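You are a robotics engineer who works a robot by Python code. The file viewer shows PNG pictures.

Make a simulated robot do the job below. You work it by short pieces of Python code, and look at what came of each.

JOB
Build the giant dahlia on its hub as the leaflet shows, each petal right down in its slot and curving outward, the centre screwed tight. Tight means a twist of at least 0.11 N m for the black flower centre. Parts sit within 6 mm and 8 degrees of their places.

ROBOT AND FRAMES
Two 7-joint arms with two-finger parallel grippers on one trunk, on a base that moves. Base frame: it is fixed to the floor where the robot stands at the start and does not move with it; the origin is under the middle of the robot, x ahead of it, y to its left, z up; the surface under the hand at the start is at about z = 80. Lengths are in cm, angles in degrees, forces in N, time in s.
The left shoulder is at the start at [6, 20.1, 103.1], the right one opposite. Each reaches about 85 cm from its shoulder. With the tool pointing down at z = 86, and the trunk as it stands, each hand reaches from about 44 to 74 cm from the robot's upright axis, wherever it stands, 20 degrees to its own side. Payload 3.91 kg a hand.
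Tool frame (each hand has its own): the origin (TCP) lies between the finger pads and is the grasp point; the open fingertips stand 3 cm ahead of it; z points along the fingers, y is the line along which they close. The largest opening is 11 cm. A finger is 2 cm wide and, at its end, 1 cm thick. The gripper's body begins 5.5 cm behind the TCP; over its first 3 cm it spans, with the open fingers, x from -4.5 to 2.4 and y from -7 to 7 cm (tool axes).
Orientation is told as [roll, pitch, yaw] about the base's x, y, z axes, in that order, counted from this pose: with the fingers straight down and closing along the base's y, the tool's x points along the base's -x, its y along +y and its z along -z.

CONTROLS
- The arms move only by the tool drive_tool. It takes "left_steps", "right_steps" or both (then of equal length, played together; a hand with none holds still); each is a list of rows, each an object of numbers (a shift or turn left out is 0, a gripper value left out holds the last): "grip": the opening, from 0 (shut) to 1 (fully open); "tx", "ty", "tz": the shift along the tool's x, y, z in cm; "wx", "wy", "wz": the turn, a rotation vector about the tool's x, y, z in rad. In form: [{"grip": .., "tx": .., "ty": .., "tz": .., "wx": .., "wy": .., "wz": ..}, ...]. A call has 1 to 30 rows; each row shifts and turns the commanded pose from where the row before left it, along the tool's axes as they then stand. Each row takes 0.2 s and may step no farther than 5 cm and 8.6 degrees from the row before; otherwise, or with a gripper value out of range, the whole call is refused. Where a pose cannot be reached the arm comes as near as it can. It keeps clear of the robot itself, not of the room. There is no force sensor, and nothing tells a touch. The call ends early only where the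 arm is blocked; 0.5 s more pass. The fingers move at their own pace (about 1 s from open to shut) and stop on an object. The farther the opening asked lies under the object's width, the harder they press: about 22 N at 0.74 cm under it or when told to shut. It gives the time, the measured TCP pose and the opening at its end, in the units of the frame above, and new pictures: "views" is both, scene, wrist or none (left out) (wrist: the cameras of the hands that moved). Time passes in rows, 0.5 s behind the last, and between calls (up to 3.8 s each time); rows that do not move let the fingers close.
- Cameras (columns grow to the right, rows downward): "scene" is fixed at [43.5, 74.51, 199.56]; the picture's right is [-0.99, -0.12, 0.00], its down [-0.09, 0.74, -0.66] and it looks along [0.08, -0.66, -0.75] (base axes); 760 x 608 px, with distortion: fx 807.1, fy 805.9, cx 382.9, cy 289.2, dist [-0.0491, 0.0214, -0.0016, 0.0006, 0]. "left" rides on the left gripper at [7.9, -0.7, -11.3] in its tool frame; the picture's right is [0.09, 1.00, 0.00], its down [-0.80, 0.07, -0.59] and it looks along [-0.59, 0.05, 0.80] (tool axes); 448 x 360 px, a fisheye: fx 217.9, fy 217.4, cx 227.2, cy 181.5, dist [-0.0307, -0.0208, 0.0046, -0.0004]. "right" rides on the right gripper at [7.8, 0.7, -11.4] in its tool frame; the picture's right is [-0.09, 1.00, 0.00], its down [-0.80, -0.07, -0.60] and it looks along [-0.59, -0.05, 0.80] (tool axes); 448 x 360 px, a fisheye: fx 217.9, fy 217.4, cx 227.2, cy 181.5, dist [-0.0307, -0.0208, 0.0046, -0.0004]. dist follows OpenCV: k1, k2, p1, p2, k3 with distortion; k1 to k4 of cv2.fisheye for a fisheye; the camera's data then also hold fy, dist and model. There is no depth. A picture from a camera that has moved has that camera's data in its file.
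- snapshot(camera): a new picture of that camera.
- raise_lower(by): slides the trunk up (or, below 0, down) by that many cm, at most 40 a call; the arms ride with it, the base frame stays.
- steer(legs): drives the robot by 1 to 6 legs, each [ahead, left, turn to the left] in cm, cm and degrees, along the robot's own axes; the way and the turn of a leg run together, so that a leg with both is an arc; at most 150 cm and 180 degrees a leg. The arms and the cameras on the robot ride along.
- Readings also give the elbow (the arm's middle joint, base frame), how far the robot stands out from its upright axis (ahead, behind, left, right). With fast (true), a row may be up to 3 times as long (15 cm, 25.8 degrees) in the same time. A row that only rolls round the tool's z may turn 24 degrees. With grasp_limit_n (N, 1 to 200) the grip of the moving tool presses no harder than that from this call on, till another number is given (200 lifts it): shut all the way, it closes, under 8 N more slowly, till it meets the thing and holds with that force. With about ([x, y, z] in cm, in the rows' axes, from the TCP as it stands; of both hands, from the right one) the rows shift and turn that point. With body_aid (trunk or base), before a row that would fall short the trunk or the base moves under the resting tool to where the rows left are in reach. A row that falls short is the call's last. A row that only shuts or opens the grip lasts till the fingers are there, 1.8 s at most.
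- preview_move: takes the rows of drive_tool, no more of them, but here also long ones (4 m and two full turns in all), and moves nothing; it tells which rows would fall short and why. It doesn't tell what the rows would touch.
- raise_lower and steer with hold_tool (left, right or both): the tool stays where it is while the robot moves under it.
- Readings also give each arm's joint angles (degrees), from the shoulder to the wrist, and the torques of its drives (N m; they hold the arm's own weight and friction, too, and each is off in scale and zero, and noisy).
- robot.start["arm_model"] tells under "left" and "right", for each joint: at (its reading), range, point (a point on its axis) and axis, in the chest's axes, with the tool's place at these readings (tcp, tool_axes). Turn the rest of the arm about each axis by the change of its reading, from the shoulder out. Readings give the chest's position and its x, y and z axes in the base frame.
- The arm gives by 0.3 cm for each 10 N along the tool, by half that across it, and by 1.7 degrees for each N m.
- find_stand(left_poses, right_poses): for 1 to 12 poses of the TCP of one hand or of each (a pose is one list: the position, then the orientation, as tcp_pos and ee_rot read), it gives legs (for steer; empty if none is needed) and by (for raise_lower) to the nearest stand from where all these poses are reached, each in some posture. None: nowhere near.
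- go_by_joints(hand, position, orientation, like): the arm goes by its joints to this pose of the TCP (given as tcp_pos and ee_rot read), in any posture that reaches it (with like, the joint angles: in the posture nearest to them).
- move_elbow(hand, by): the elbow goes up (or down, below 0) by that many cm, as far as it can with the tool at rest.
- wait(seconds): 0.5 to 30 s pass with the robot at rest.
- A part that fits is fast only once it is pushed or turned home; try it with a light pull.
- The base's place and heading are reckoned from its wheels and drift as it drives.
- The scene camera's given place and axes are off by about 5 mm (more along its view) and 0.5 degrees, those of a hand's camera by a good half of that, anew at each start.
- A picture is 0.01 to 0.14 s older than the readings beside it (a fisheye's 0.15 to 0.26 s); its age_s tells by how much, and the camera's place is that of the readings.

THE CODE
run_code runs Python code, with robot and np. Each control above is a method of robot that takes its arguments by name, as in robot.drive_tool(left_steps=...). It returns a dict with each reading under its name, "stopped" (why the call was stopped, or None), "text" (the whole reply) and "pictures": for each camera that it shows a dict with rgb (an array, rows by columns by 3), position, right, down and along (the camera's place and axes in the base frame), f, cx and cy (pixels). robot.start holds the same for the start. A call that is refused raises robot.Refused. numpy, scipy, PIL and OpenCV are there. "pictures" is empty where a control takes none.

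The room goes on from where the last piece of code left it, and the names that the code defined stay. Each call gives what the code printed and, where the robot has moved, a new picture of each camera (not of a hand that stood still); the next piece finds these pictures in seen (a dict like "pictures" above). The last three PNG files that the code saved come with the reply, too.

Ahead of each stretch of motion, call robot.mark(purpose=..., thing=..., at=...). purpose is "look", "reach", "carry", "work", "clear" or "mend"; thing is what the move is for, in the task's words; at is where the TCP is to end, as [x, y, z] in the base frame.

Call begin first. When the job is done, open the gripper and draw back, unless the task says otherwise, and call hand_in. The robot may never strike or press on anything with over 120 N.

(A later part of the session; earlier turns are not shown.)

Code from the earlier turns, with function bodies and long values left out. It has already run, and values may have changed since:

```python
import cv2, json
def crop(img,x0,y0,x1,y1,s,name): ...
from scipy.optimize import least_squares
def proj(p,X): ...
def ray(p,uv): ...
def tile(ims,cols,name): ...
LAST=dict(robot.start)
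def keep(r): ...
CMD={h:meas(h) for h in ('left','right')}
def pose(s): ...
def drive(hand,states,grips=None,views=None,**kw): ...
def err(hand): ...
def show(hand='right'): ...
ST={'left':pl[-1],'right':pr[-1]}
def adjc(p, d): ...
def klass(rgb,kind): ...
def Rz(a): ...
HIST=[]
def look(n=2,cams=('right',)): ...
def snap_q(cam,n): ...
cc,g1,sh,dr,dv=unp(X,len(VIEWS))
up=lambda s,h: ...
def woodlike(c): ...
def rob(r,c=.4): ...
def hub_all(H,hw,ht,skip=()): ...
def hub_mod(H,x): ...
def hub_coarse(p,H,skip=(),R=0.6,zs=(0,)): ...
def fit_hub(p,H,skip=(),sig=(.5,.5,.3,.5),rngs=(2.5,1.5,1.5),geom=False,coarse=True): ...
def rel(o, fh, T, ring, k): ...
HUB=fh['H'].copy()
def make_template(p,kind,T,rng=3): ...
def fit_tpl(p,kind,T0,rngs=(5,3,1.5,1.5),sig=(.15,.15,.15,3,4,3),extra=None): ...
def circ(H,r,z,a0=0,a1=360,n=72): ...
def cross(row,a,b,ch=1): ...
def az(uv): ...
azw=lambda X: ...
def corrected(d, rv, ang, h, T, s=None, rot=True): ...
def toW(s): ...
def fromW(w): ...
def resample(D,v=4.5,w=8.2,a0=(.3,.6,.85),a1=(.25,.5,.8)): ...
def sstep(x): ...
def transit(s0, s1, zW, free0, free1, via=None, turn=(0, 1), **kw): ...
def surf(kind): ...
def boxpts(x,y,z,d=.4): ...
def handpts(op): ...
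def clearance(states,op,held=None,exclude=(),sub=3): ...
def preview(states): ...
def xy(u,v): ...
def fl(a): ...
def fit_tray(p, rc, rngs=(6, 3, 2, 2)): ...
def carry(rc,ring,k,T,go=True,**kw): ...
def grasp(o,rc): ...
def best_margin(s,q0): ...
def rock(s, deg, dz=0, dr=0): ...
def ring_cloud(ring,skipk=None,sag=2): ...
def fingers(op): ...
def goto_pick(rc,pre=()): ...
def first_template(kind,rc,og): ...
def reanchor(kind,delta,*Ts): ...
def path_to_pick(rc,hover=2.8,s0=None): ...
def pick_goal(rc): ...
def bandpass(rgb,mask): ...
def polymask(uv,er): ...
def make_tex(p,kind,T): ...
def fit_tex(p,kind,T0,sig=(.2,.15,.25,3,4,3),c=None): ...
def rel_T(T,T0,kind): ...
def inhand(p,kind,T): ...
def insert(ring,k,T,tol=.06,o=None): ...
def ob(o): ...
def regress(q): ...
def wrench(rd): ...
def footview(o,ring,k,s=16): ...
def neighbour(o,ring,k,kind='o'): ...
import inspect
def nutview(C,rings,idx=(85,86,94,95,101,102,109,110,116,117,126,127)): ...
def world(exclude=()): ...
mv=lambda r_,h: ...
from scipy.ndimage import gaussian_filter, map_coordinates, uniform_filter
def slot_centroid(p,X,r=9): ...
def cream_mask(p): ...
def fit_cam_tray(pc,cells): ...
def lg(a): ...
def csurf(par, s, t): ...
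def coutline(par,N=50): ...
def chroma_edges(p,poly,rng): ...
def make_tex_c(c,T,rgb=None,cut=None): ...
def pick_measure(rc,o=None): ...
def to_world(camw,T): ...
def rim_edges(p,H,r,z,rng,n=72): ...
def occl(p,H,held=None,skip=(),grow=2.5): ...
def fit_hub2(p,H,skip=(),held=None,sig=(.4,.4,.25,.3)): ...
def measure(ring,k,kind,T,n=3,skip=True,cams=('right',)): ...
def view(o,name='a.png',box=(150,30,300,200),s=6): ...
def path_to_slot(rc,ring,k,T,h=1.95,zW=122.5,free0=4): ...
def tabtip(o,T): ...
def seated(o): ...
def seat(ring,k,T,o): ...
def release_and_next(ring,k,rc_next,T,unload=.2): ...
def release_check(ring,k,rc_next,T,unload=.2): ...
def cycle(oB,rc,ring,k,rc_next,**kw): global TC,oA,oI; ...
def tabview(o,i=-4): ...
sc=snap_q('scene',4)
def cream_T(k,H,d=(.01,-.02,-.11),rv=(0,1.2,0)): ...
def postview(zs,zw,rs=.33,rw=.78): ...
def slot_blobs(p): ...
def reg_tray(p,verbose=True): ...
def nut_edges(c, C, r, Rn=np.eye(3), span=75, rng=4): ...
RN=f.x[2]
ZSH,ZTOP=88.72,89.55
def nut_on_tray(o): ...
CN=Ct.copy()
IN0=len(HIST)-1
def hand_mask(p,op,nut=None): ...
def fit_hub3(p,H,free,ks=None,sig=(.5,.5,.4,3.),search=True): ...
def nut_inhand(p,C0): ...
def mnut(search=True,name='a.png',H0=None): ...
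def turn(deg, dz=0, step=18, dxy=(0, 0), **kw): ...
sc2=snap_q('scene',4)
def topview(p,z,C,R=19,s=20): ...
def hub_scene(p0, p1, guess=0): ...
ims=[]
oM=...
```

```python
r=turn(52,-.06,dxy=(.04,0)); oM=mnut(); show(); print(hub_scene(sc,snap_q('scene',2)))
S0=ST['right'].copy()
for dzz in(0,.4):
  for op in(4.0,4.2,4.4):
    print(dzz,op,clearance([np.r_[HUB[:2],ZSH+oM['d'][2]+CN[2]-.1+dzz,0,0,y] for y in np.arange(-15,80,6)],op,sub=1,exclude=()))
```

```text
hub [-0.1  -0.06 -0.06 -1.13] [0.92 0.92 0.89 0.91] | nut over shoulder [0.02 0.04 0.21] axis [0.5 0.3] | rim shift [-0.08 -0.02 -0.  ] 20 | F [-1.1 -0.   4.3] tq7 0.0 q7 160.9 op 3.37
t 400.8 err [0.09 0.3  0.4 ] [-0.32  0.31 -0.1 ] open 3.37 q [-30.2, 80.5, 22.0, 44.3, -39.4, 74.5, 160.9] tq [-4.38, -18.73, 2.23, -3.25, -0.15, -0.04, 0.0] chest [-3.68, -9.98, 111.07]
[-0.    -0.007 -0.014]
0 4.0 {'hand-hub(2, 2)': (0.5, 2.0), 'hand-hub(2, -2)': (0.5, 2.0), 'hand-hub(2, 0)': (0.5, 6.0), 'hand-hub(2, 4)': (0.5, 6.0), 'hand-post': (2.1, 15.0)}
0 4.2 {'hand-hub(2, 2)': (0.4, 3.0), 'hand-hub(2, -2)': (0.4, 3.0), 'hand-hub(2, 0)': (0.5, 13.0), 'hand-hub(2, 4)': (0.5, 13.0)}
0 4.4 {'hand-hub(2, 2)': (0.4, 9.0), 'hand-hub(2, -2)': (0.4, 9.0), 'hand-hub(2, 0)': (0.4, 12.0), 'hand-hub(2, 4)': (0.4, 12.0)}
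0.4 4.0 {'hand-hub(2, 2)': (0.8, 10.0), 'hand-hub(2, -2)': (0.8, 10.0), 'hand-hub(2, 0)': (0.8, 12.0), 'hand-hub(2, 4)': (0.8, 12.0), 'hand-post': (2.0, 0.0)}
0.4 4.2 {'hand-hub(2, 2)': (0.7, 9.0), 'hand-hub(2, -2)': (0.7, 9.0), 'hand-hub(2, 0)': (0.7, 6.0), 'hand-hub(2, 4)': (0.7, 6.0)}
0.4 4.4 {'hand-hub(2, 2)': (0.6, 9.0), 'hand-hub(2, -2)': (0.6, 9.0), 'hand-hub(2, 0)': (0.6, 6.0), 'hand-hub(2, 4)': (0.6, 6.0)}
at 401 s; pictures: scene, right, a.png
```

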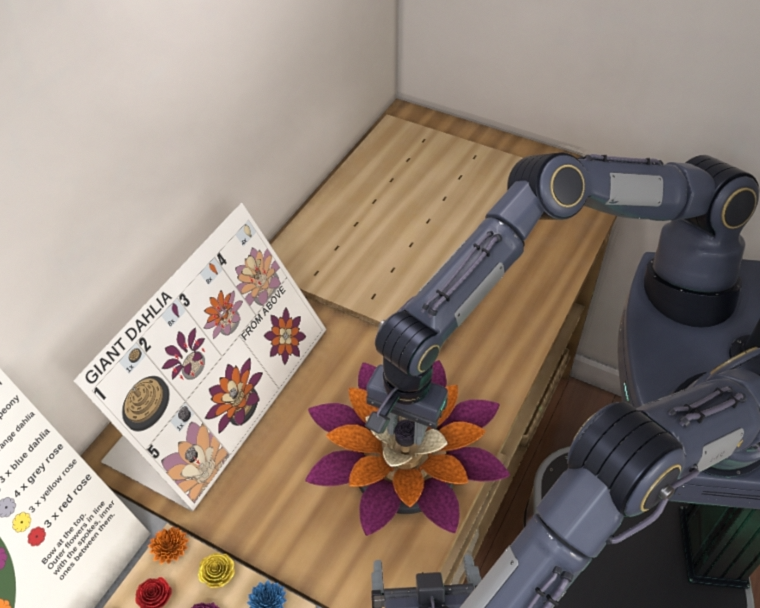

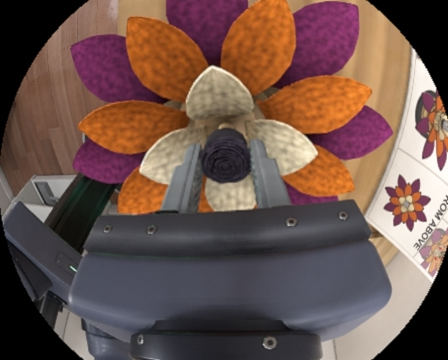

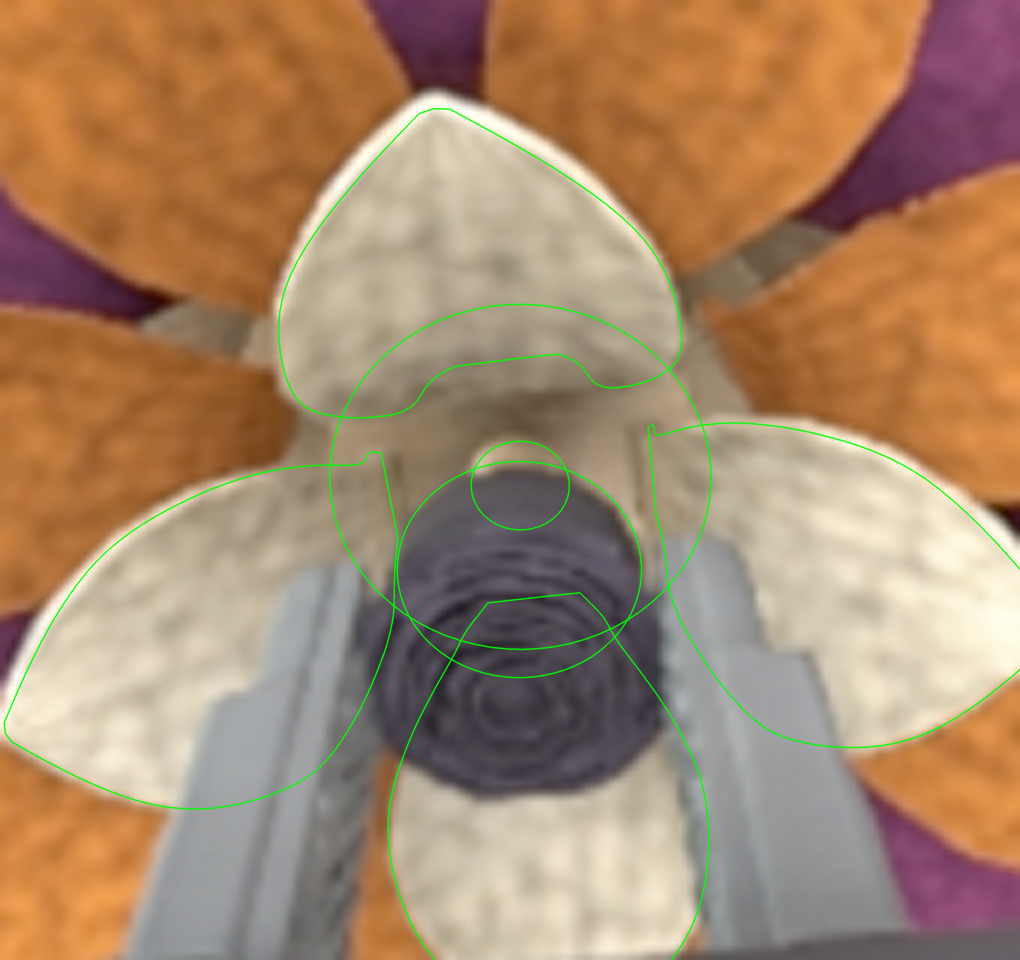

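```python
def rewind(deg,lift=.4,op=4.3):
    s=ST['right'].copy(); n=int(np.ceil((deg-14)/23.))
    rows=[dict(tz=-.1,grip=op/11),dict(tz=0.),dict(tz=-(lift-.1),wz=float(-np.radians(7)))]+[dict(wz=float(-np.radians((deg-14)/n))) for i in range(n)]+[dict(wz=float(-np.radians(7)),tz=lift-.15),dict(tz=0.),dict(tz=0.)]
    r=keep(robot.drive_tool(right_steps=rows))
    if r['stopped']: print('STOPPED',r['text']); return r
    s[2]+=.15; s[5]+=deg; ST['right']=s; CMD['right']=pose(s); return r
robot.mark(purpose='work',thing='black flower centre',at=fl(ST['right'][:3]))
r=rewind(215-ST['right'][5]); show(); oM=mnut(); print(hub_scene(sc,snap_q('scene',2)))
```

```text
t 404.9 err [-0.    0.44  0.08] [ 0.19  0.25 -0.  ] open 4.29 q [-20.6, 87.7, 53.7, 44.9, -71.0, 84.3, -153.5] tq [-5.62, -21.02, 4.76, -0.83, 0.09, 0.05, 0.01] chest [-3.67, -9.92, 111.27]
hub [-0.06 -0.11 -0.07  0.29] [0.9  0.93 0.88 0.96] | nut over shoulder [0.02 0.11 0.1 ] axis [ 0.4 -0.1] | rim shift [-0.17  0.07 -0.  ] 23 | F [ 0.2 -0.  -0.7] tq7 0.01 q7 -153.5 op 4.29
[-0.005 -0.007 -0.024]
at 405 s; pictures: scene, right, a.png
```

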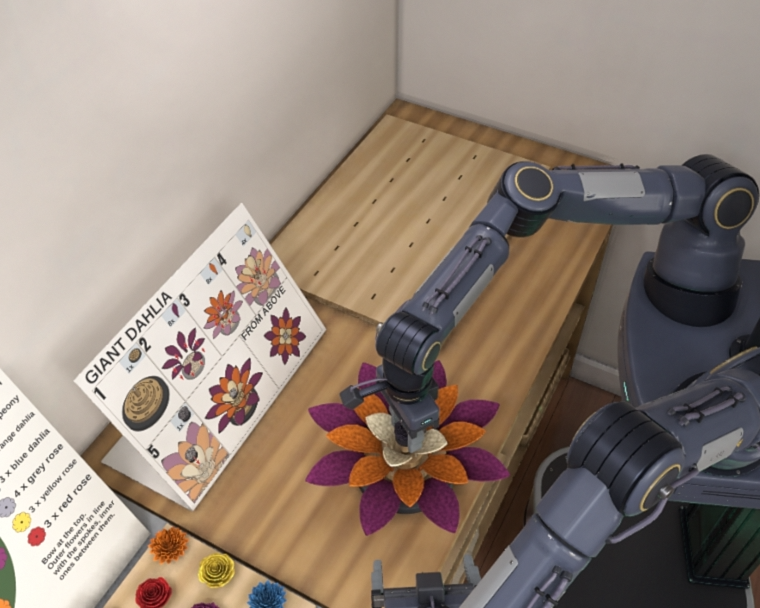

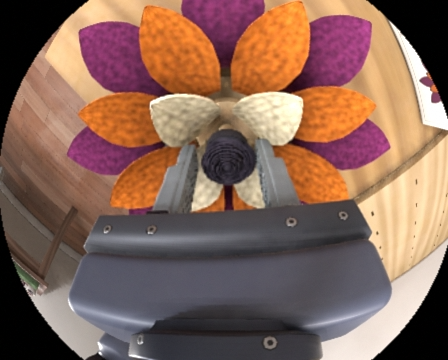

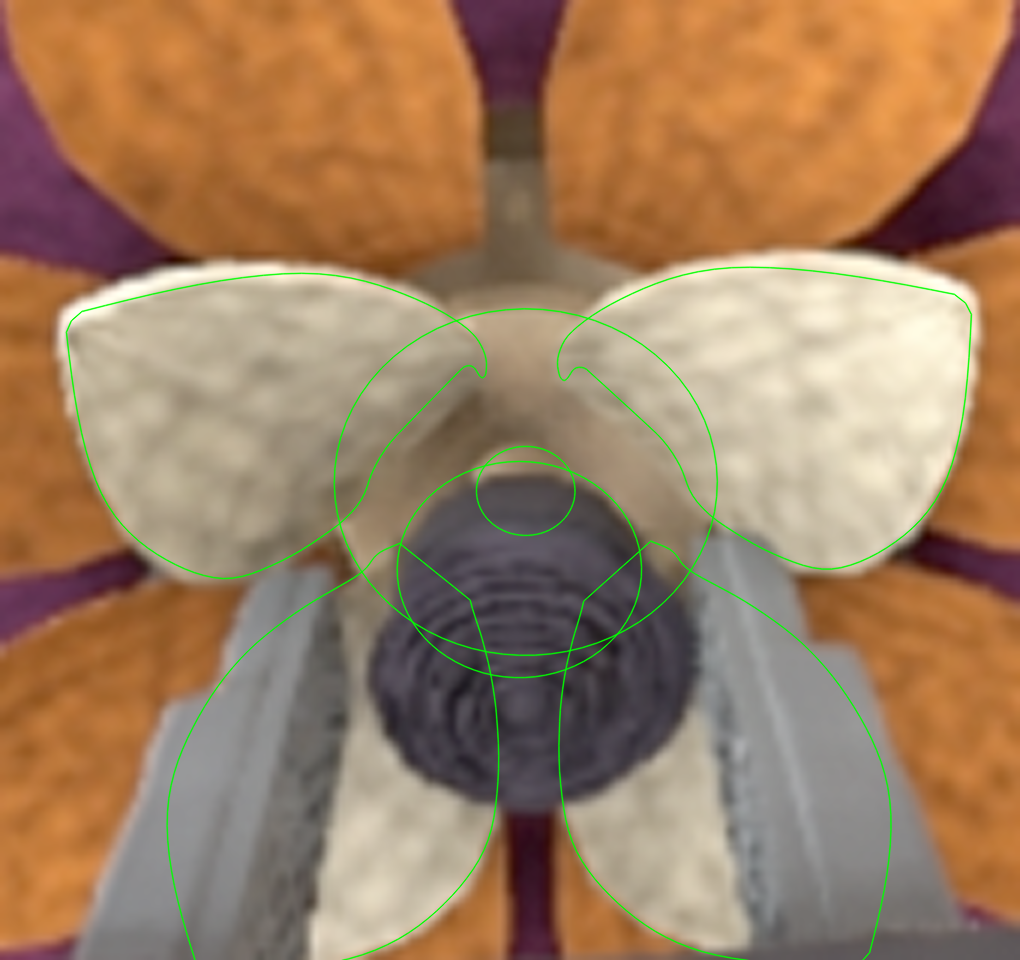

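```python
def nut_height(o):
    c=dict(o['fh']['cam']); H=o['fh']['H']; z0=ZSH+H[5]-85.9; C=np.r_[H[:2],z0+.3]
    Nn,nn,pt,ok=nut_edges(c,C,RN,span=60,rng=3)
    f=least_squares(lambda x:np.r_[rob(((proj(c,np.r_[H[:2]+x[:2],z0+x[2]]+Nn[ok]*RN)-pt[ok])*nn[ok]).sum(1),.3)/.3,x[:2]/.015],[0,0,.3]); return round(f.x[2],2),int(ok.sum())
for i in range(IN0+3,len(HIST)):
    o=HIST[i]
    if 'fh' in o: print(i,o['cmd'][[2,5]].round(2),o['d'].round(2),nut_height(o),o['F'].round(1))
ims=[]
for o in (HIST[IN0+4],HIST[-2],HIST[-1]):
    q=o['right']['rgb'][118:192,188:266].astype(float); q=np.clip(q/np.percentile(q[29:54,24:54],98)*.6,0,1)**.8; ims.append(cv2.resize((q*255).astype(np.uint8),None,fx=6,fy=6,interpolation=cv2.INTER_CUBIC))
tile(ims,3,'a.png')
lf2=snap_q('left',6); crop((255*(lf2['rgb']/255.)**.7).astype(np.uint8),185,110,255,165,16,'b.png')
```

```text
181 [ 93.19 215.  ] [ 0.05 -0.02  0.56] (np.float64(0.55), 22) [ 1.   1.4 -0.6]
182 [ 92.89 215.  ] [ 0.02 -0.01  0.43] (np.float64(0.4), 22) [-1.1 -0.2  4.1]
183 [ 92.83 125.  ] [-0.02 -0.03  0.45] (np.float64(0.41), 29) [-0.4  2.7  3.3]
184 [ 92.83 125.  ] [-0.02 -0.03  0.45] (np.float64(0.42), 29) [-0.4  2.7  3.3]
185 [92.77 35.  ] [-0.03  0.03  0.2 ] (np.float64(0.26), 31) [4.3 3.7 5.1]
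186 [ 92.75 -55.  ] [0.01 0.06 0.23] (np.float64(0.29), 13) [ 3.1 -1.   3.4]
187 [  92.69 -107.  ] [0.02 0.04 0.21] (np.float64(0.28), 18) [-1.1 -0.   4.3]
188 [ 92.84 215.  ] [0.02 0.11 0.1 ] (np.float64(0.29), 22) [ 0.2 -0.  -0.7]
at 405 s; pictures: a.png, b.png
```

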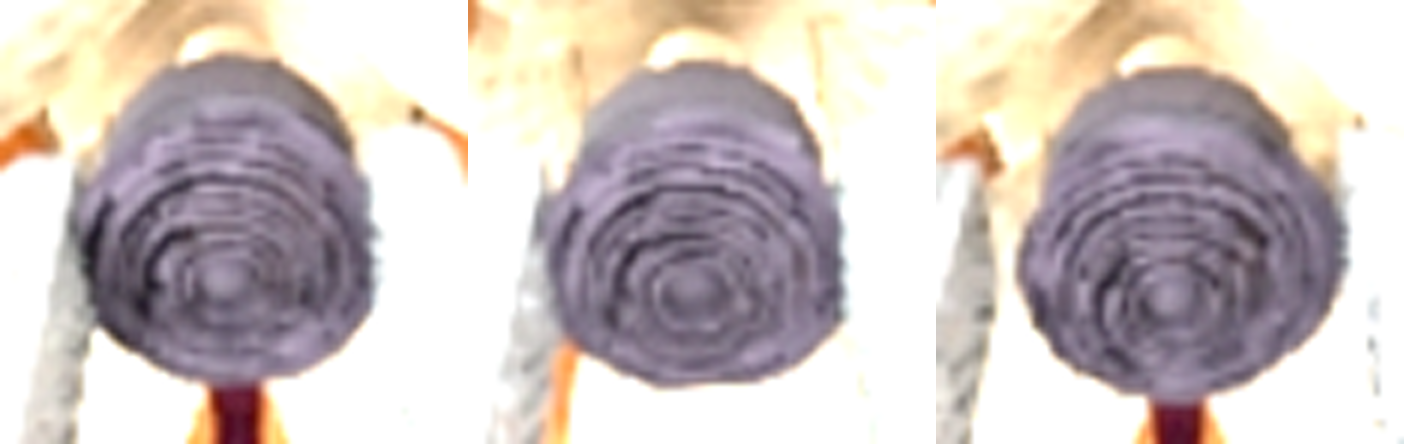

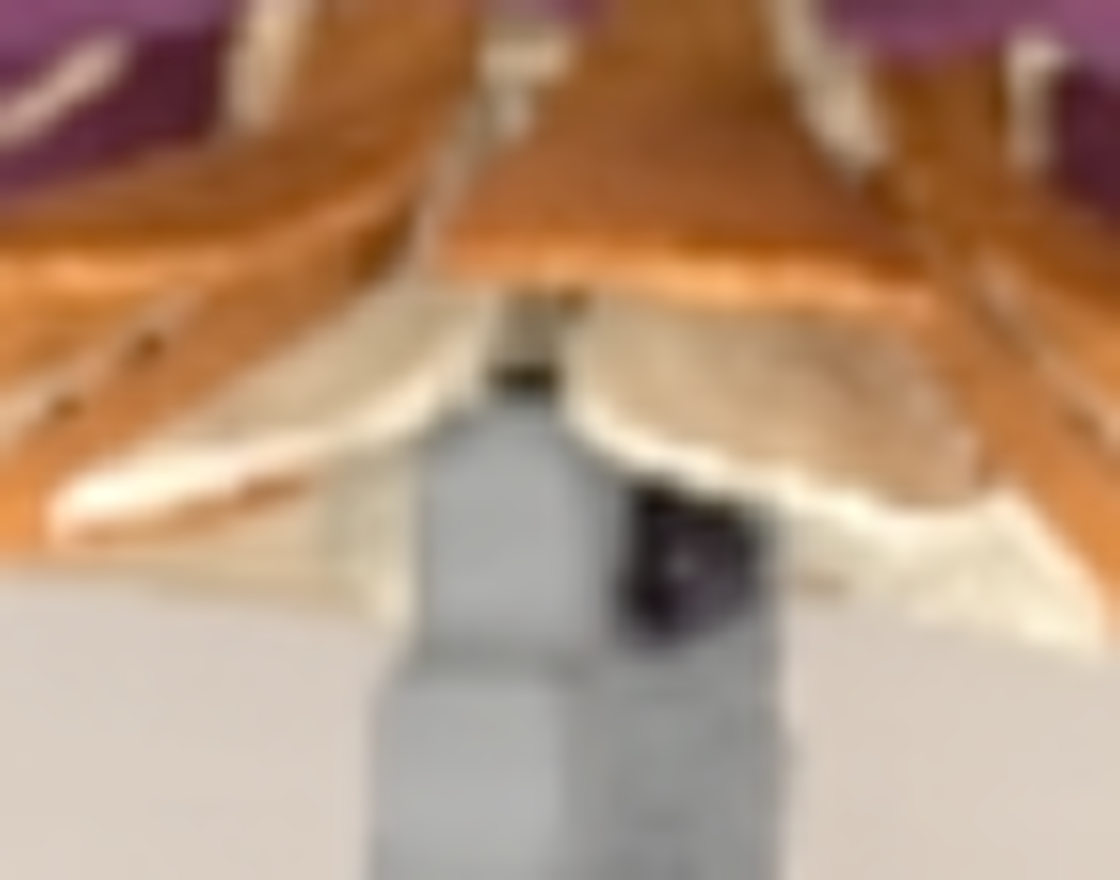

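```python
def regrip(o):
    h=nut_height(o)[0]; s=ST['right']; G=s+np.r_[-o['d'][:2],h-o['d'][2],0,0,0]; print('trim',(G-s)[:3])
    drive('right',[G,G,G],[None,0,None],grasp_limit_n=12)
def stat(tag=''):
    r,F,rr=wrench(LAST); print(tag,'yaw',ST['right'][5],'q7',LAST['right_joint angles'][6],'tq7',LAST['right_joint torques'][6],'F',F.round(1),'op',LAST['right_opening']); return F,LAST['right_joint torques'][6]
regrip(oM); F,t7=stat('gripped')
r=turn(160,-.16); F,t7=stat()
if abs(t7)<.09:
    r=turn(162,float(np.clip((F[2]-5)*.025-.03,-.2,0))); F,t7=stat()
oM=mnut(); print(nut_height(oM),hub_scene(sc,snap_q('scene',2)))
```

```text
trim [-0.023 -0.109  0.192]
gripped yaw 215.0 q7 -153.1 tq7 -0.06 F [-1.  -0.3  0. ] op 3.33
 yaw 55.0 q7 4.9 tq7 -0.1 F [1.7 5.1 1.2] op 3.33
hub [ 0.15  0.02 -0.   -0.38] [0.88 0.91 0.93] | nut over shoulder [-0.04  0.02  0.12] axis [-0.2 -0.4] | rim shift [-0.04 -0.04 -0.  ] 31 | F [1.7 5.1 1.2] tq7 -0.1 q7 4.9 op 3.33
(np.float64(0.2), 31) [-0.002 -0.01  -0.019]
at 409 s; pictures: scene, right, a.png
```

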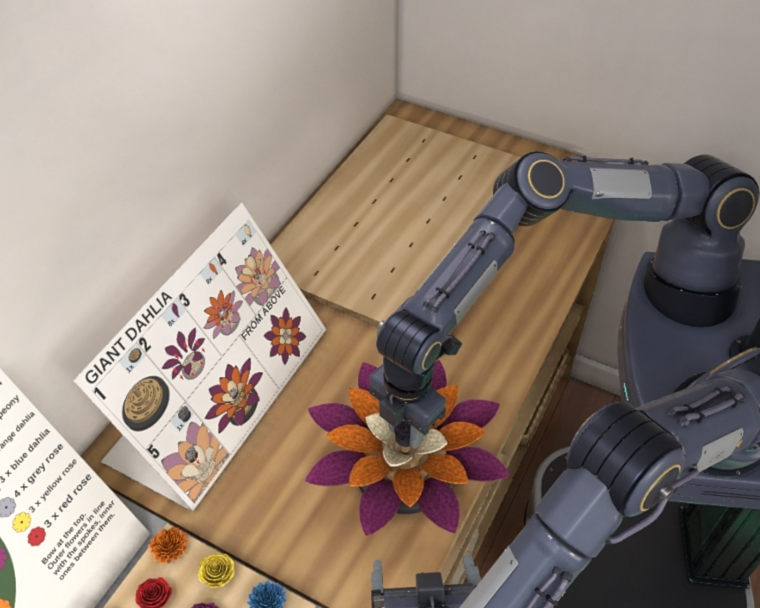

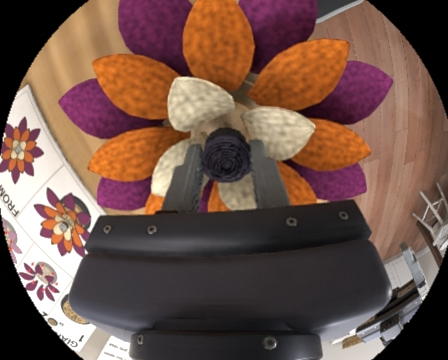

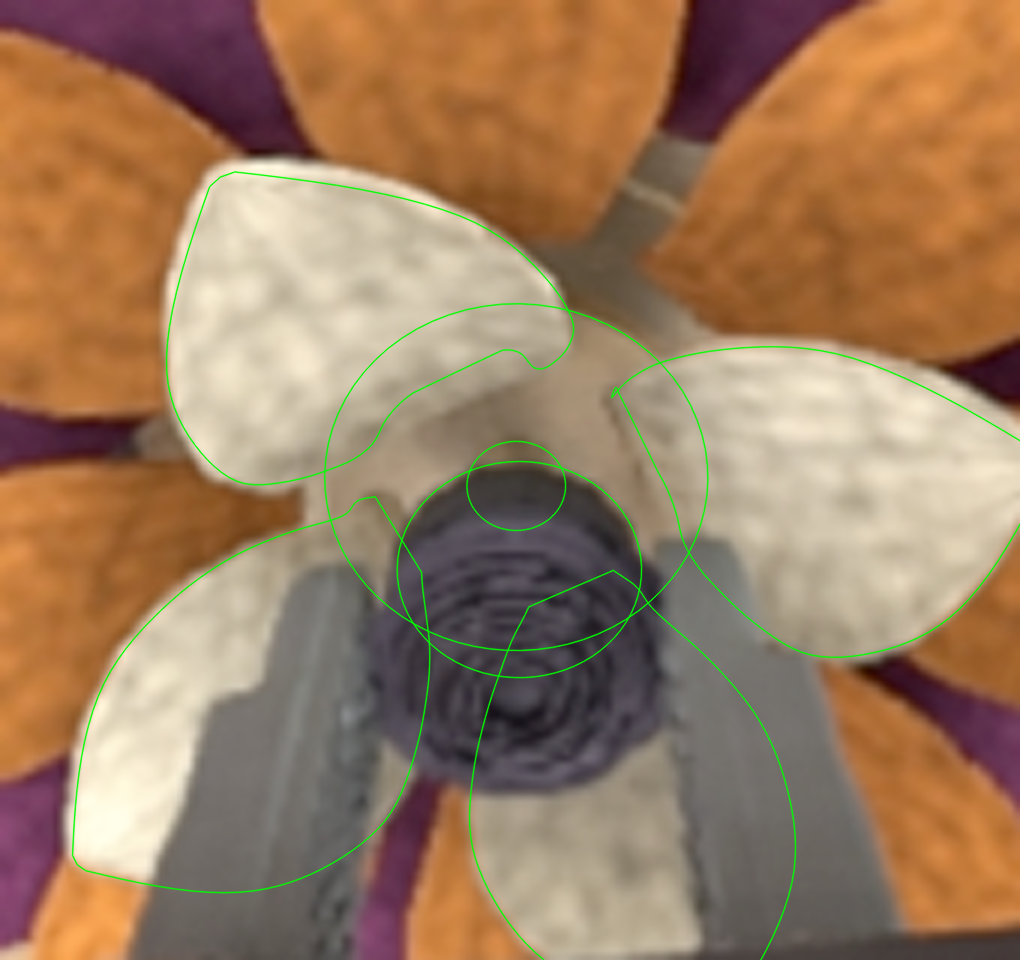

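```python
r=turn(162,-.1); F,t7=stat()
oM=mnut(); print(nut_height(oM),hub_scene(sc,snap_q('scene',2)))
```

```text
yaw -107.0 q7 162.1 tq7 -0.01 F [1.5 2.9 1.6] op 3.33
hub [-0.17 -0.08 -0.08 -0.85] [0.91 0.93 0.91 0.91] | nut over shoulder [0.04 0.06 0.12] axis [-0.1 -0.3] | rim shift [-0.08 -0.02 -0.  ] 18 | F [1.5 2.9 1.6] tq7 -0.01 q7 162.1 op 3.33
(np.float64(0.17), 16) [-0.001 -0.013 -0.021]
at 411 s; pictures: scene, right, a.png
```

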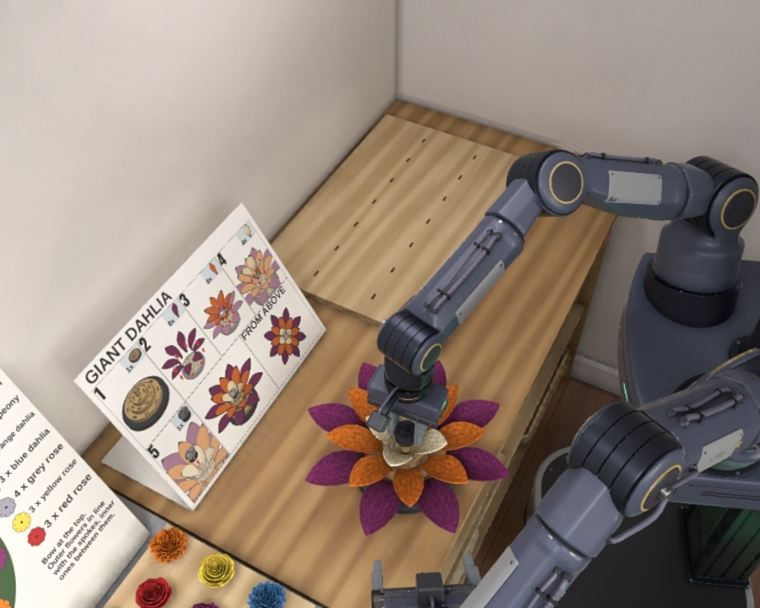

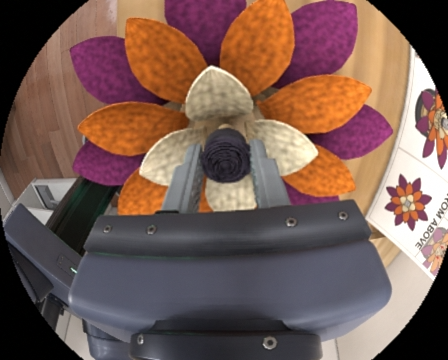

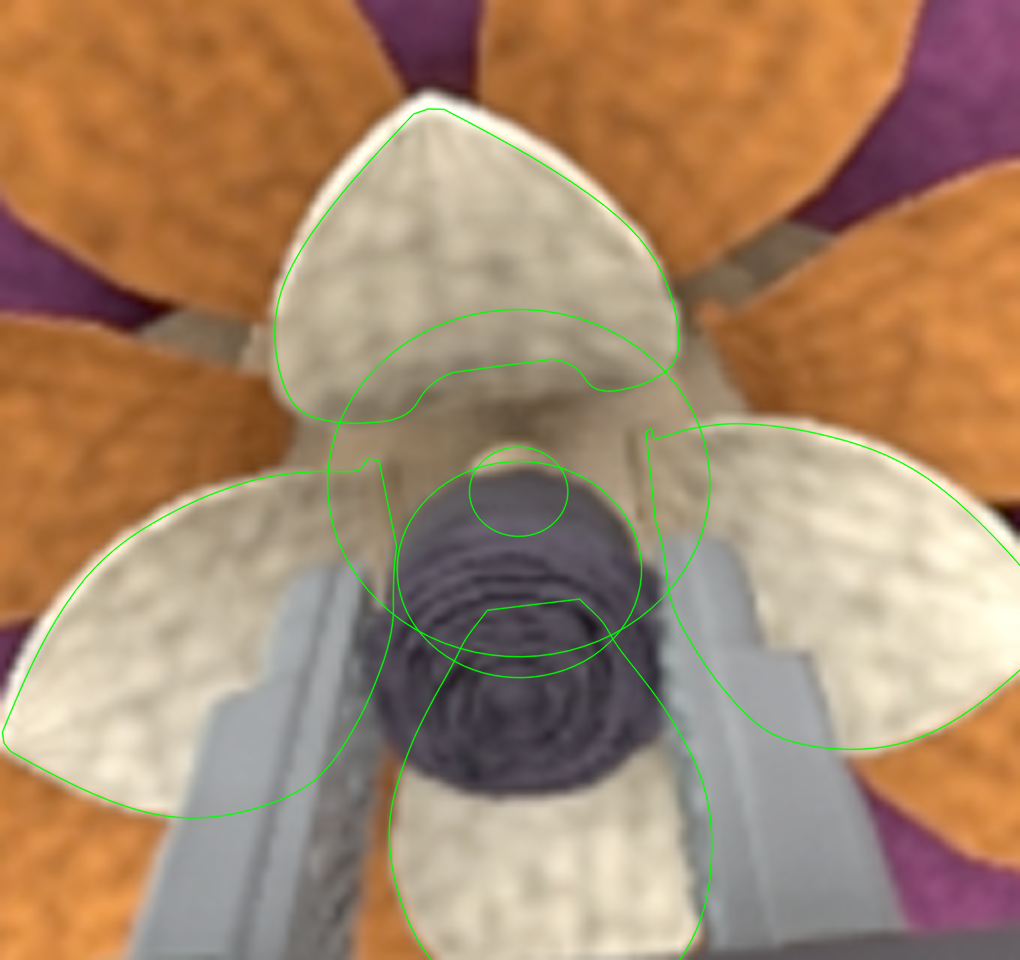

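```python
def rewind(deg,lift=.4,op=4.3,dz=.1,dxy=(0,0)):
    s=ST['right'].copy(); n=int(np.ceil((deg-14)/23.)); s2=s.copy(); s2[5]+=deg-7; t=pose(s2)[1].T@np.r_[dxy,dz-lift]
    rows=[dict(tz=-.1,grip=op/11),dict(tz=0.),dict(tz=-(lift-.1),wz=float(-np.radians(7)))]+[dict(wz=float(-np.radians((deg-14)/n))) for i in range(n)]+[dict(wz=float(-np.radians(7)),tx=float(t[0]),ty=float(t[1]),tz=float(t[2])),dict(tz=0.),dict(tz=0.)]
    r=keep(robot.drive_tool(right_steps=rows))
    if r['stopped']: print('STOPPED',r['text']); return r
    s[:3]+=np.r_[dxy,dz]; s[5]+=deg; ST['right']=s; CMD['right']=pose(s); return r
r=rewind(322,dz=.2,dxy=(.02,.06)); oM=mnut(name=None); print(nut_height(oM)); lf3=snap_q('left',6)
def regrip(o):
    h=nut_height(o)[0]; s=ST['right']; e=np.r_[-o['d'][:2],h-o['d'][2]]; e=np.sign(e)*np.maximum(np.abs(e)-[.1,.1,.05],0); G=s+np.r_[e,0,0,0]; print('trim',e)
    drive('right',[G,G],[0,None],grasp_limit_n=12)
regrip(oM); F,t7=stat('gripped')
for a in (125,100,97):
    r=turn(a,float(np.clip((F[2]-3)*.025-a/360*.125,-.16,0))); F,t7=stat()
    if t7>.08: break
oM=mnut(); print(nut_height(oM),hub_scene(sc,snap_q('scene',2)))
```

```text
hub [-0.11 -0.06 -0.14  0.39] [0.88 0.92 0.91 0.95] | nut over shoulder [0.06 0.06 0.38] axis [0.  0.2] | rim shift [-0.01  0.04  0.  ] 21 | F [-0.2  0.1 -0.6] tq7 0.04 q7 -153.1 op 4.33
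(np.float64(0.19), 21)
trim [-0.   -0.   -0.14]
gripped yaw 215.0 q7 -153.3 tq7 -0.08 F [-0.3 -0.3 -0.2] op 3.4
 yaw 90.0 q7 -29.5 tq7 0.0 F [0.8 2.2 2.7] op 3.4
 yaw -10.0 q7 68.6 tq7 -0.01 F [2.9 3.3 1.8] op 3.4
 yaw -107.0 q7 161.7 tq7 -0.09 F [2.1 1.2 2.5] op 3.4
hub [-0.12 -0.13 -0.05 -1.35] [0.91 0.93 0.9  0.92] | nut over shoulder [0.04 0.1  0.  ] axis [ 0.1 -0.2] | rim shift [-0.13  0.   -0.  ] 21 | F [2.1 1.2 2.5] tq7 -0.09 q7 161.7 op 3.4
(np.float64(0.07), 20) [-0.001 -0.016 -0.01 ]
at 422 s; pictures: scene, a.png
```

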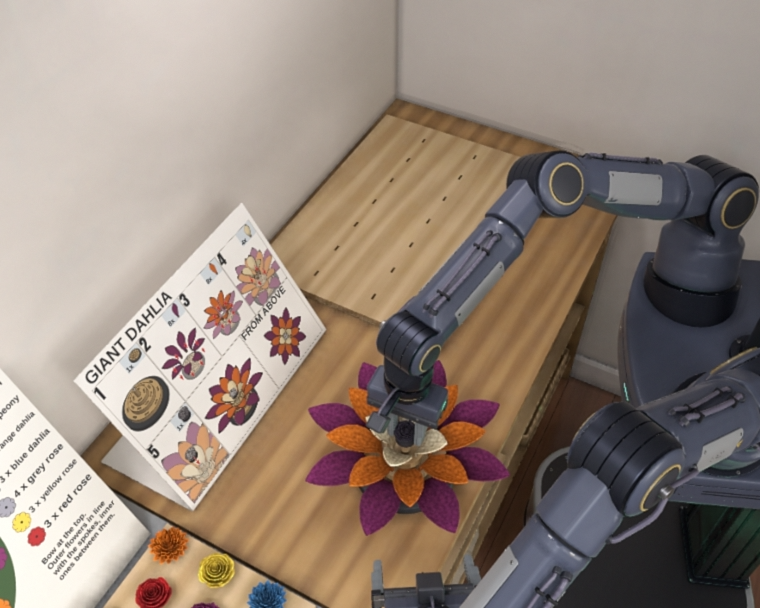

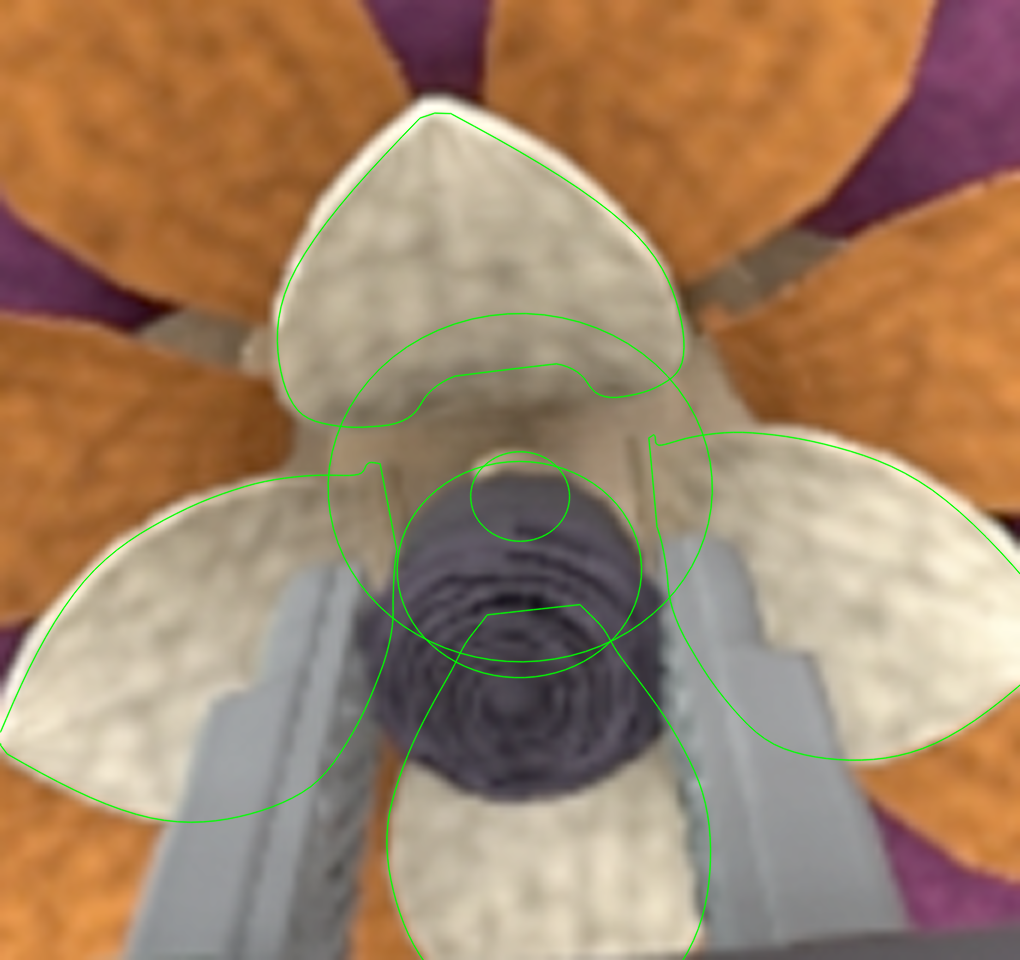

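```python
r=rewind(322,dz=.12,dxy=(.02,.0)); oM=mnut(name=None); print(nut_height(oM)); lf4=snap_q('left',6)
regrip(oM); F,t7=stat('gripped'); REFN=look(3)
def turn(deg,dz=0,step=18,dxy=(0,0),rest=0,**kw):
    s=ST['right'].copy(); P,R=pose(s); t=R.T@np.r_[dxy,dz]; sg=np.sign(deg); first=min(abs(deg),7,step); rem=abs(deg)-first; n=int(np.ceil(rem/step))
    rows=[dict(tx=float(t[0]),ty=float(t[1]),tz=float(t[2]),wz=float(np.radians(sg*first)))]+[dict(wz=float(np.radians(sg*rem/n)))for i in range(n)]+[dict(tz=0.)]*rest
    r=keep(robot.drive_tool(right_steps=rows,**kw))
    if r['stopped']: print('STOPPED',r['text']); return r
    s[:3]+=np.r_[dxy,dz]; s[5]-=deg; ST['right']=s; CMD['right']=pose(s); return r
SEQ=[REFN]
for a in (70,63,63,63,63):
    r=turn(a,float(np.clip((F[2]-4)*.025-a/360*.125,-.16,0)),step=14); F,t7=stat(); SEQ.append(look(2)); hs=hub_scene(sc,snap_q('scene',1)); print('   hub',hs)
    if r['stopped'] or t7>.08 or abs(hs[2])>.5: break
def nuttiles(seq,name='b.png'):
    ims=[]
    for o in seq:
        q=o['right']['rgb'][122:192,190:264].astype(float); q=np.clip(q/np.percentile(q[25:50,22:52],98)*.7,0,1)**.8; ims.append(cv2.resize((q*255).astype(np.uint8),None,fx=6,fy=6,interpolation=cv2.INTER_CUBIC))
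    tile(ims,3,name)
nuttiles(SEQ)
```

```text
hub [-0.07  0.04 -0.06  0.29] [0.92 0.91 0.9  0.92] | nut over shoulder [ 0.06 -0.02  0.05] axis [0.3 0.4] | rim shift [-0.06 -0.03  0.  ] 21 | F [-0.  -0.4  0.7] tq7 0.0 q7 -153.5 op 4.29
(np.float64(0.09), 20)
trim [-0.  0.  0.]
gripped yaw 215.0 q7 -153.5 tq7 -0.03 F [-0.8 -0.3 -0.3] op 3.32
 yaw 145.0 q7 -83.9 tq7 0.05 F [-0.9 -0.5  2.6] op 3.32
   hub [-0.007 -0.016 -0.021]
 yaw 82.0 q7 -21.7 tq7 0.0 F [1.5 1.1 3.3] op 3.32
   hub [-0.004 -0.016 -0.02 ]
 yaw 19.0 q7 40.2 tq7 0.02 F [2.1 3.  2. ] op 3.32
   hub [-0.003 -0.017 -0.01 ]
 yaw -44.0 q7 101.4 tq7 0.0 F [-0.7  0.4  5.6] op 3.32
   hub [-0.005 -0.017 -0.013]
 yaw -107.0 q7 162.1 tq7 0.02 F [-0.7  0.5  2.7] op 3.32
   hub [-0.002 -0.018 -0.006]
at 435 s; pictures: scene, b.png
```

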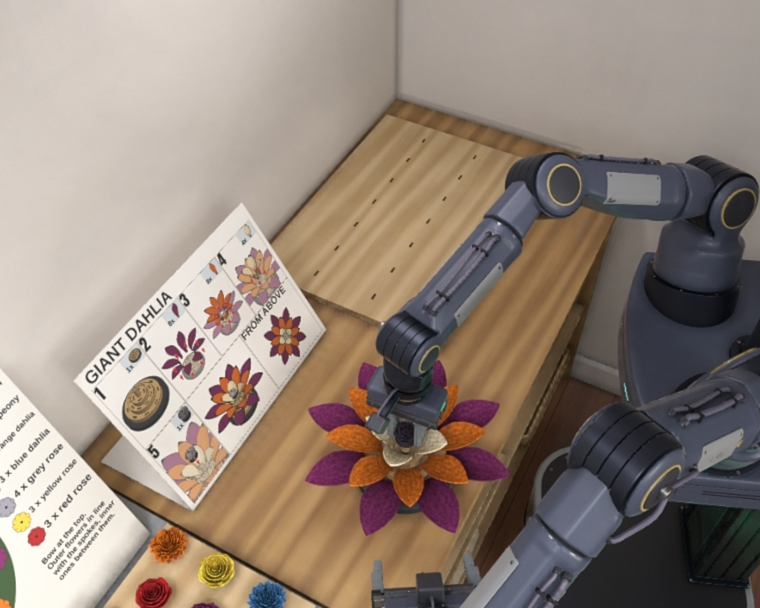

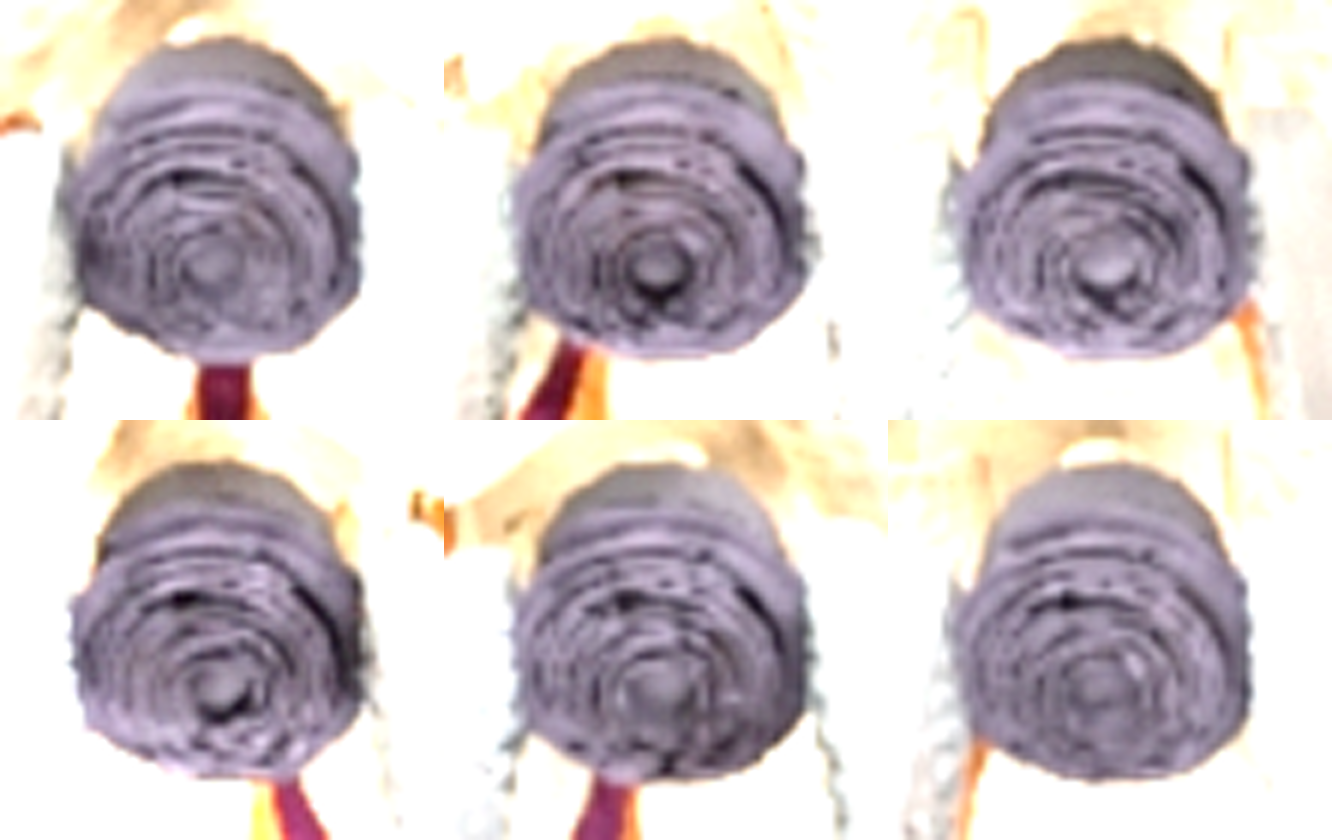

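```python
r=rewind(322,dz=.15,dxy=(.0,.0)); oM=mnut(name=None); print(nut_height(oM)); lf5=snap_q('left',6)
regrip(oM); F,t7=stat('gripped'); REFN=look(3); SEQ=[REFN]
for a in (70,63,63,63,63):
    r=turn(a,float(np.clip((F[2]-4)*.025-a/360*.125,-.16,0)),step=14); F,t7=stat(); SEQ.append(look(2)); hs=hub_scene(sc,snap_q('scene',1)); print('   hub',hs)
    if r['stopped'] or t7>.08 or abs(hs[2])>.5: break
nuttiles(SEQ)
tile([cv2.resize((255*(l['rgb'][122:142,208:228]/255.)**.7).astype(np.uint8),None,fx=16,fy=16,interpolation=cv2.INTER_CUBIC) for l in (lf2,lf3,lf4,lf5)],4,'a.png')
```

```text
hub [-0.15 -0.1  -0.06  0.48] [0.91 0.92 0.89 0.94] | nut over shoulder [-0.    0.01 -0.08] axis [0.2 0.3] | rim shift [-0.03  0.04  0.  ] 21 | F [ 0.2 -0.6  0.4] tq7 0.03 q7 -153.0 op 4.25
(np.float64(-0.03), 20)
trim [ 0. -0.  0.]
gripped yaw 215.0 q7 -153.3 tq7 -0.07 F [-0.8 -0.1  0. ] op 3.41
 yaw 145.0 q7 -84.0 tq7 0.06 F [-0.8  1.9  4.3] op 3.41
   hub [-0.003 -0.019 -0.008]
 yaw 82.0 q7 -21.9 tq7 0.08 F [-0.6  0.4  2.7] op 3.41
   hub [-0.002 -0.019 -0.007]
 yaw 19.0 q7 39.7 tq7 0.12 F [-0.2 -0.1 -0.2] op 3.39
   hub [-0.003 -0.018 -0.023]
at 445 s; pictures: scene, right, b.png, a.png
```

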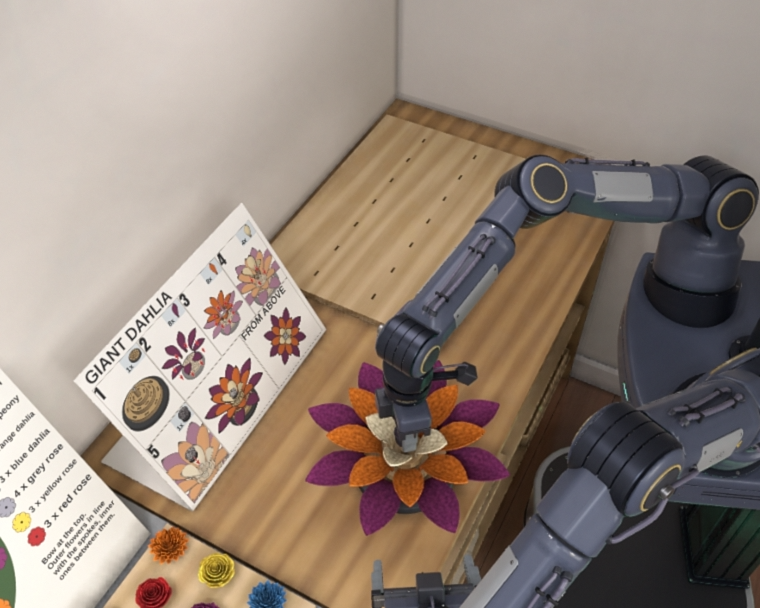

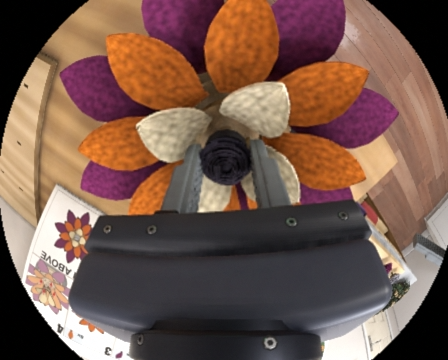

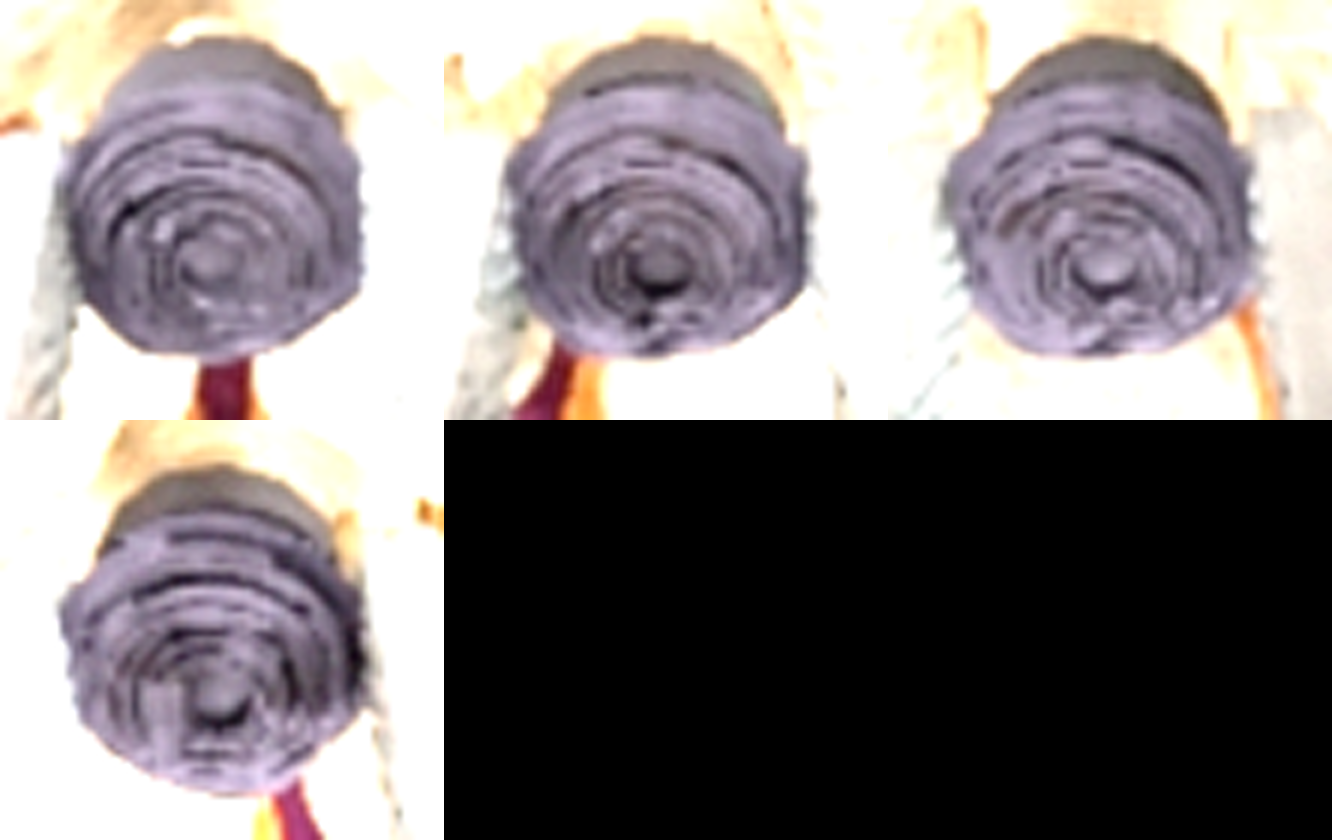

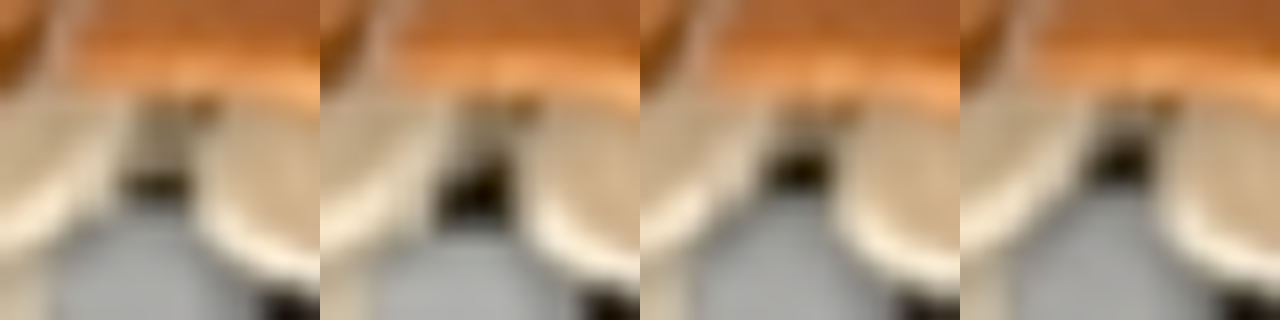

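```python
robot.mark(purpose='work',thing='black flower centre',at=fl(ST['right'][:3]))
s=ST['right']; G=up(s,-.08); drive('right',[G,G],[0,None],grasp_limit_n=200); stat('squeezed'); SEQ=[look(2)]
for a in (12,12):
    r=turn(a,0,step=4); F,t7=stat(); SEQ.append(look(2)); hs=hub_scene(sc,snap_q('scene',1)); print('   hub',hs,'err',err('right'))
    if r['stopped'] or t7>.4 or abs(hs[2])>1: break
nuttiles(SEQ)
free=[o['rd']['right_joint torques'][6] for o in HIST[IN0+3:-6]]; print(np.mean(free),np.std(free))
```

```text
squeezed yaw 19.0 q7 39.6 tq7 -0.08 F [-0.7  0.1  2.4] op 3.39
 yaw 7.0 q7 50.9 tq7 0.18 F [-0.2  0.3  2. ] op 3.34
   hub [-0.003 -0.019 -0.026] err (array([0.23, 0.46, 0.25]), array([-0.24,  0.27,  0.  ]))
 yaw -5.0 q7 63.2 tq7 0.24 F [0.  0.6 0.3] op 3.32
   hub [-0.002 -0.017 -0.028] err (array([0.02, 0.55, 0.14]), array([-0.19,  0.12,  0.  ]))
-0.005238095238095238 0.0400736283808938
at 448 s; pictures: scene, right, b.png
```

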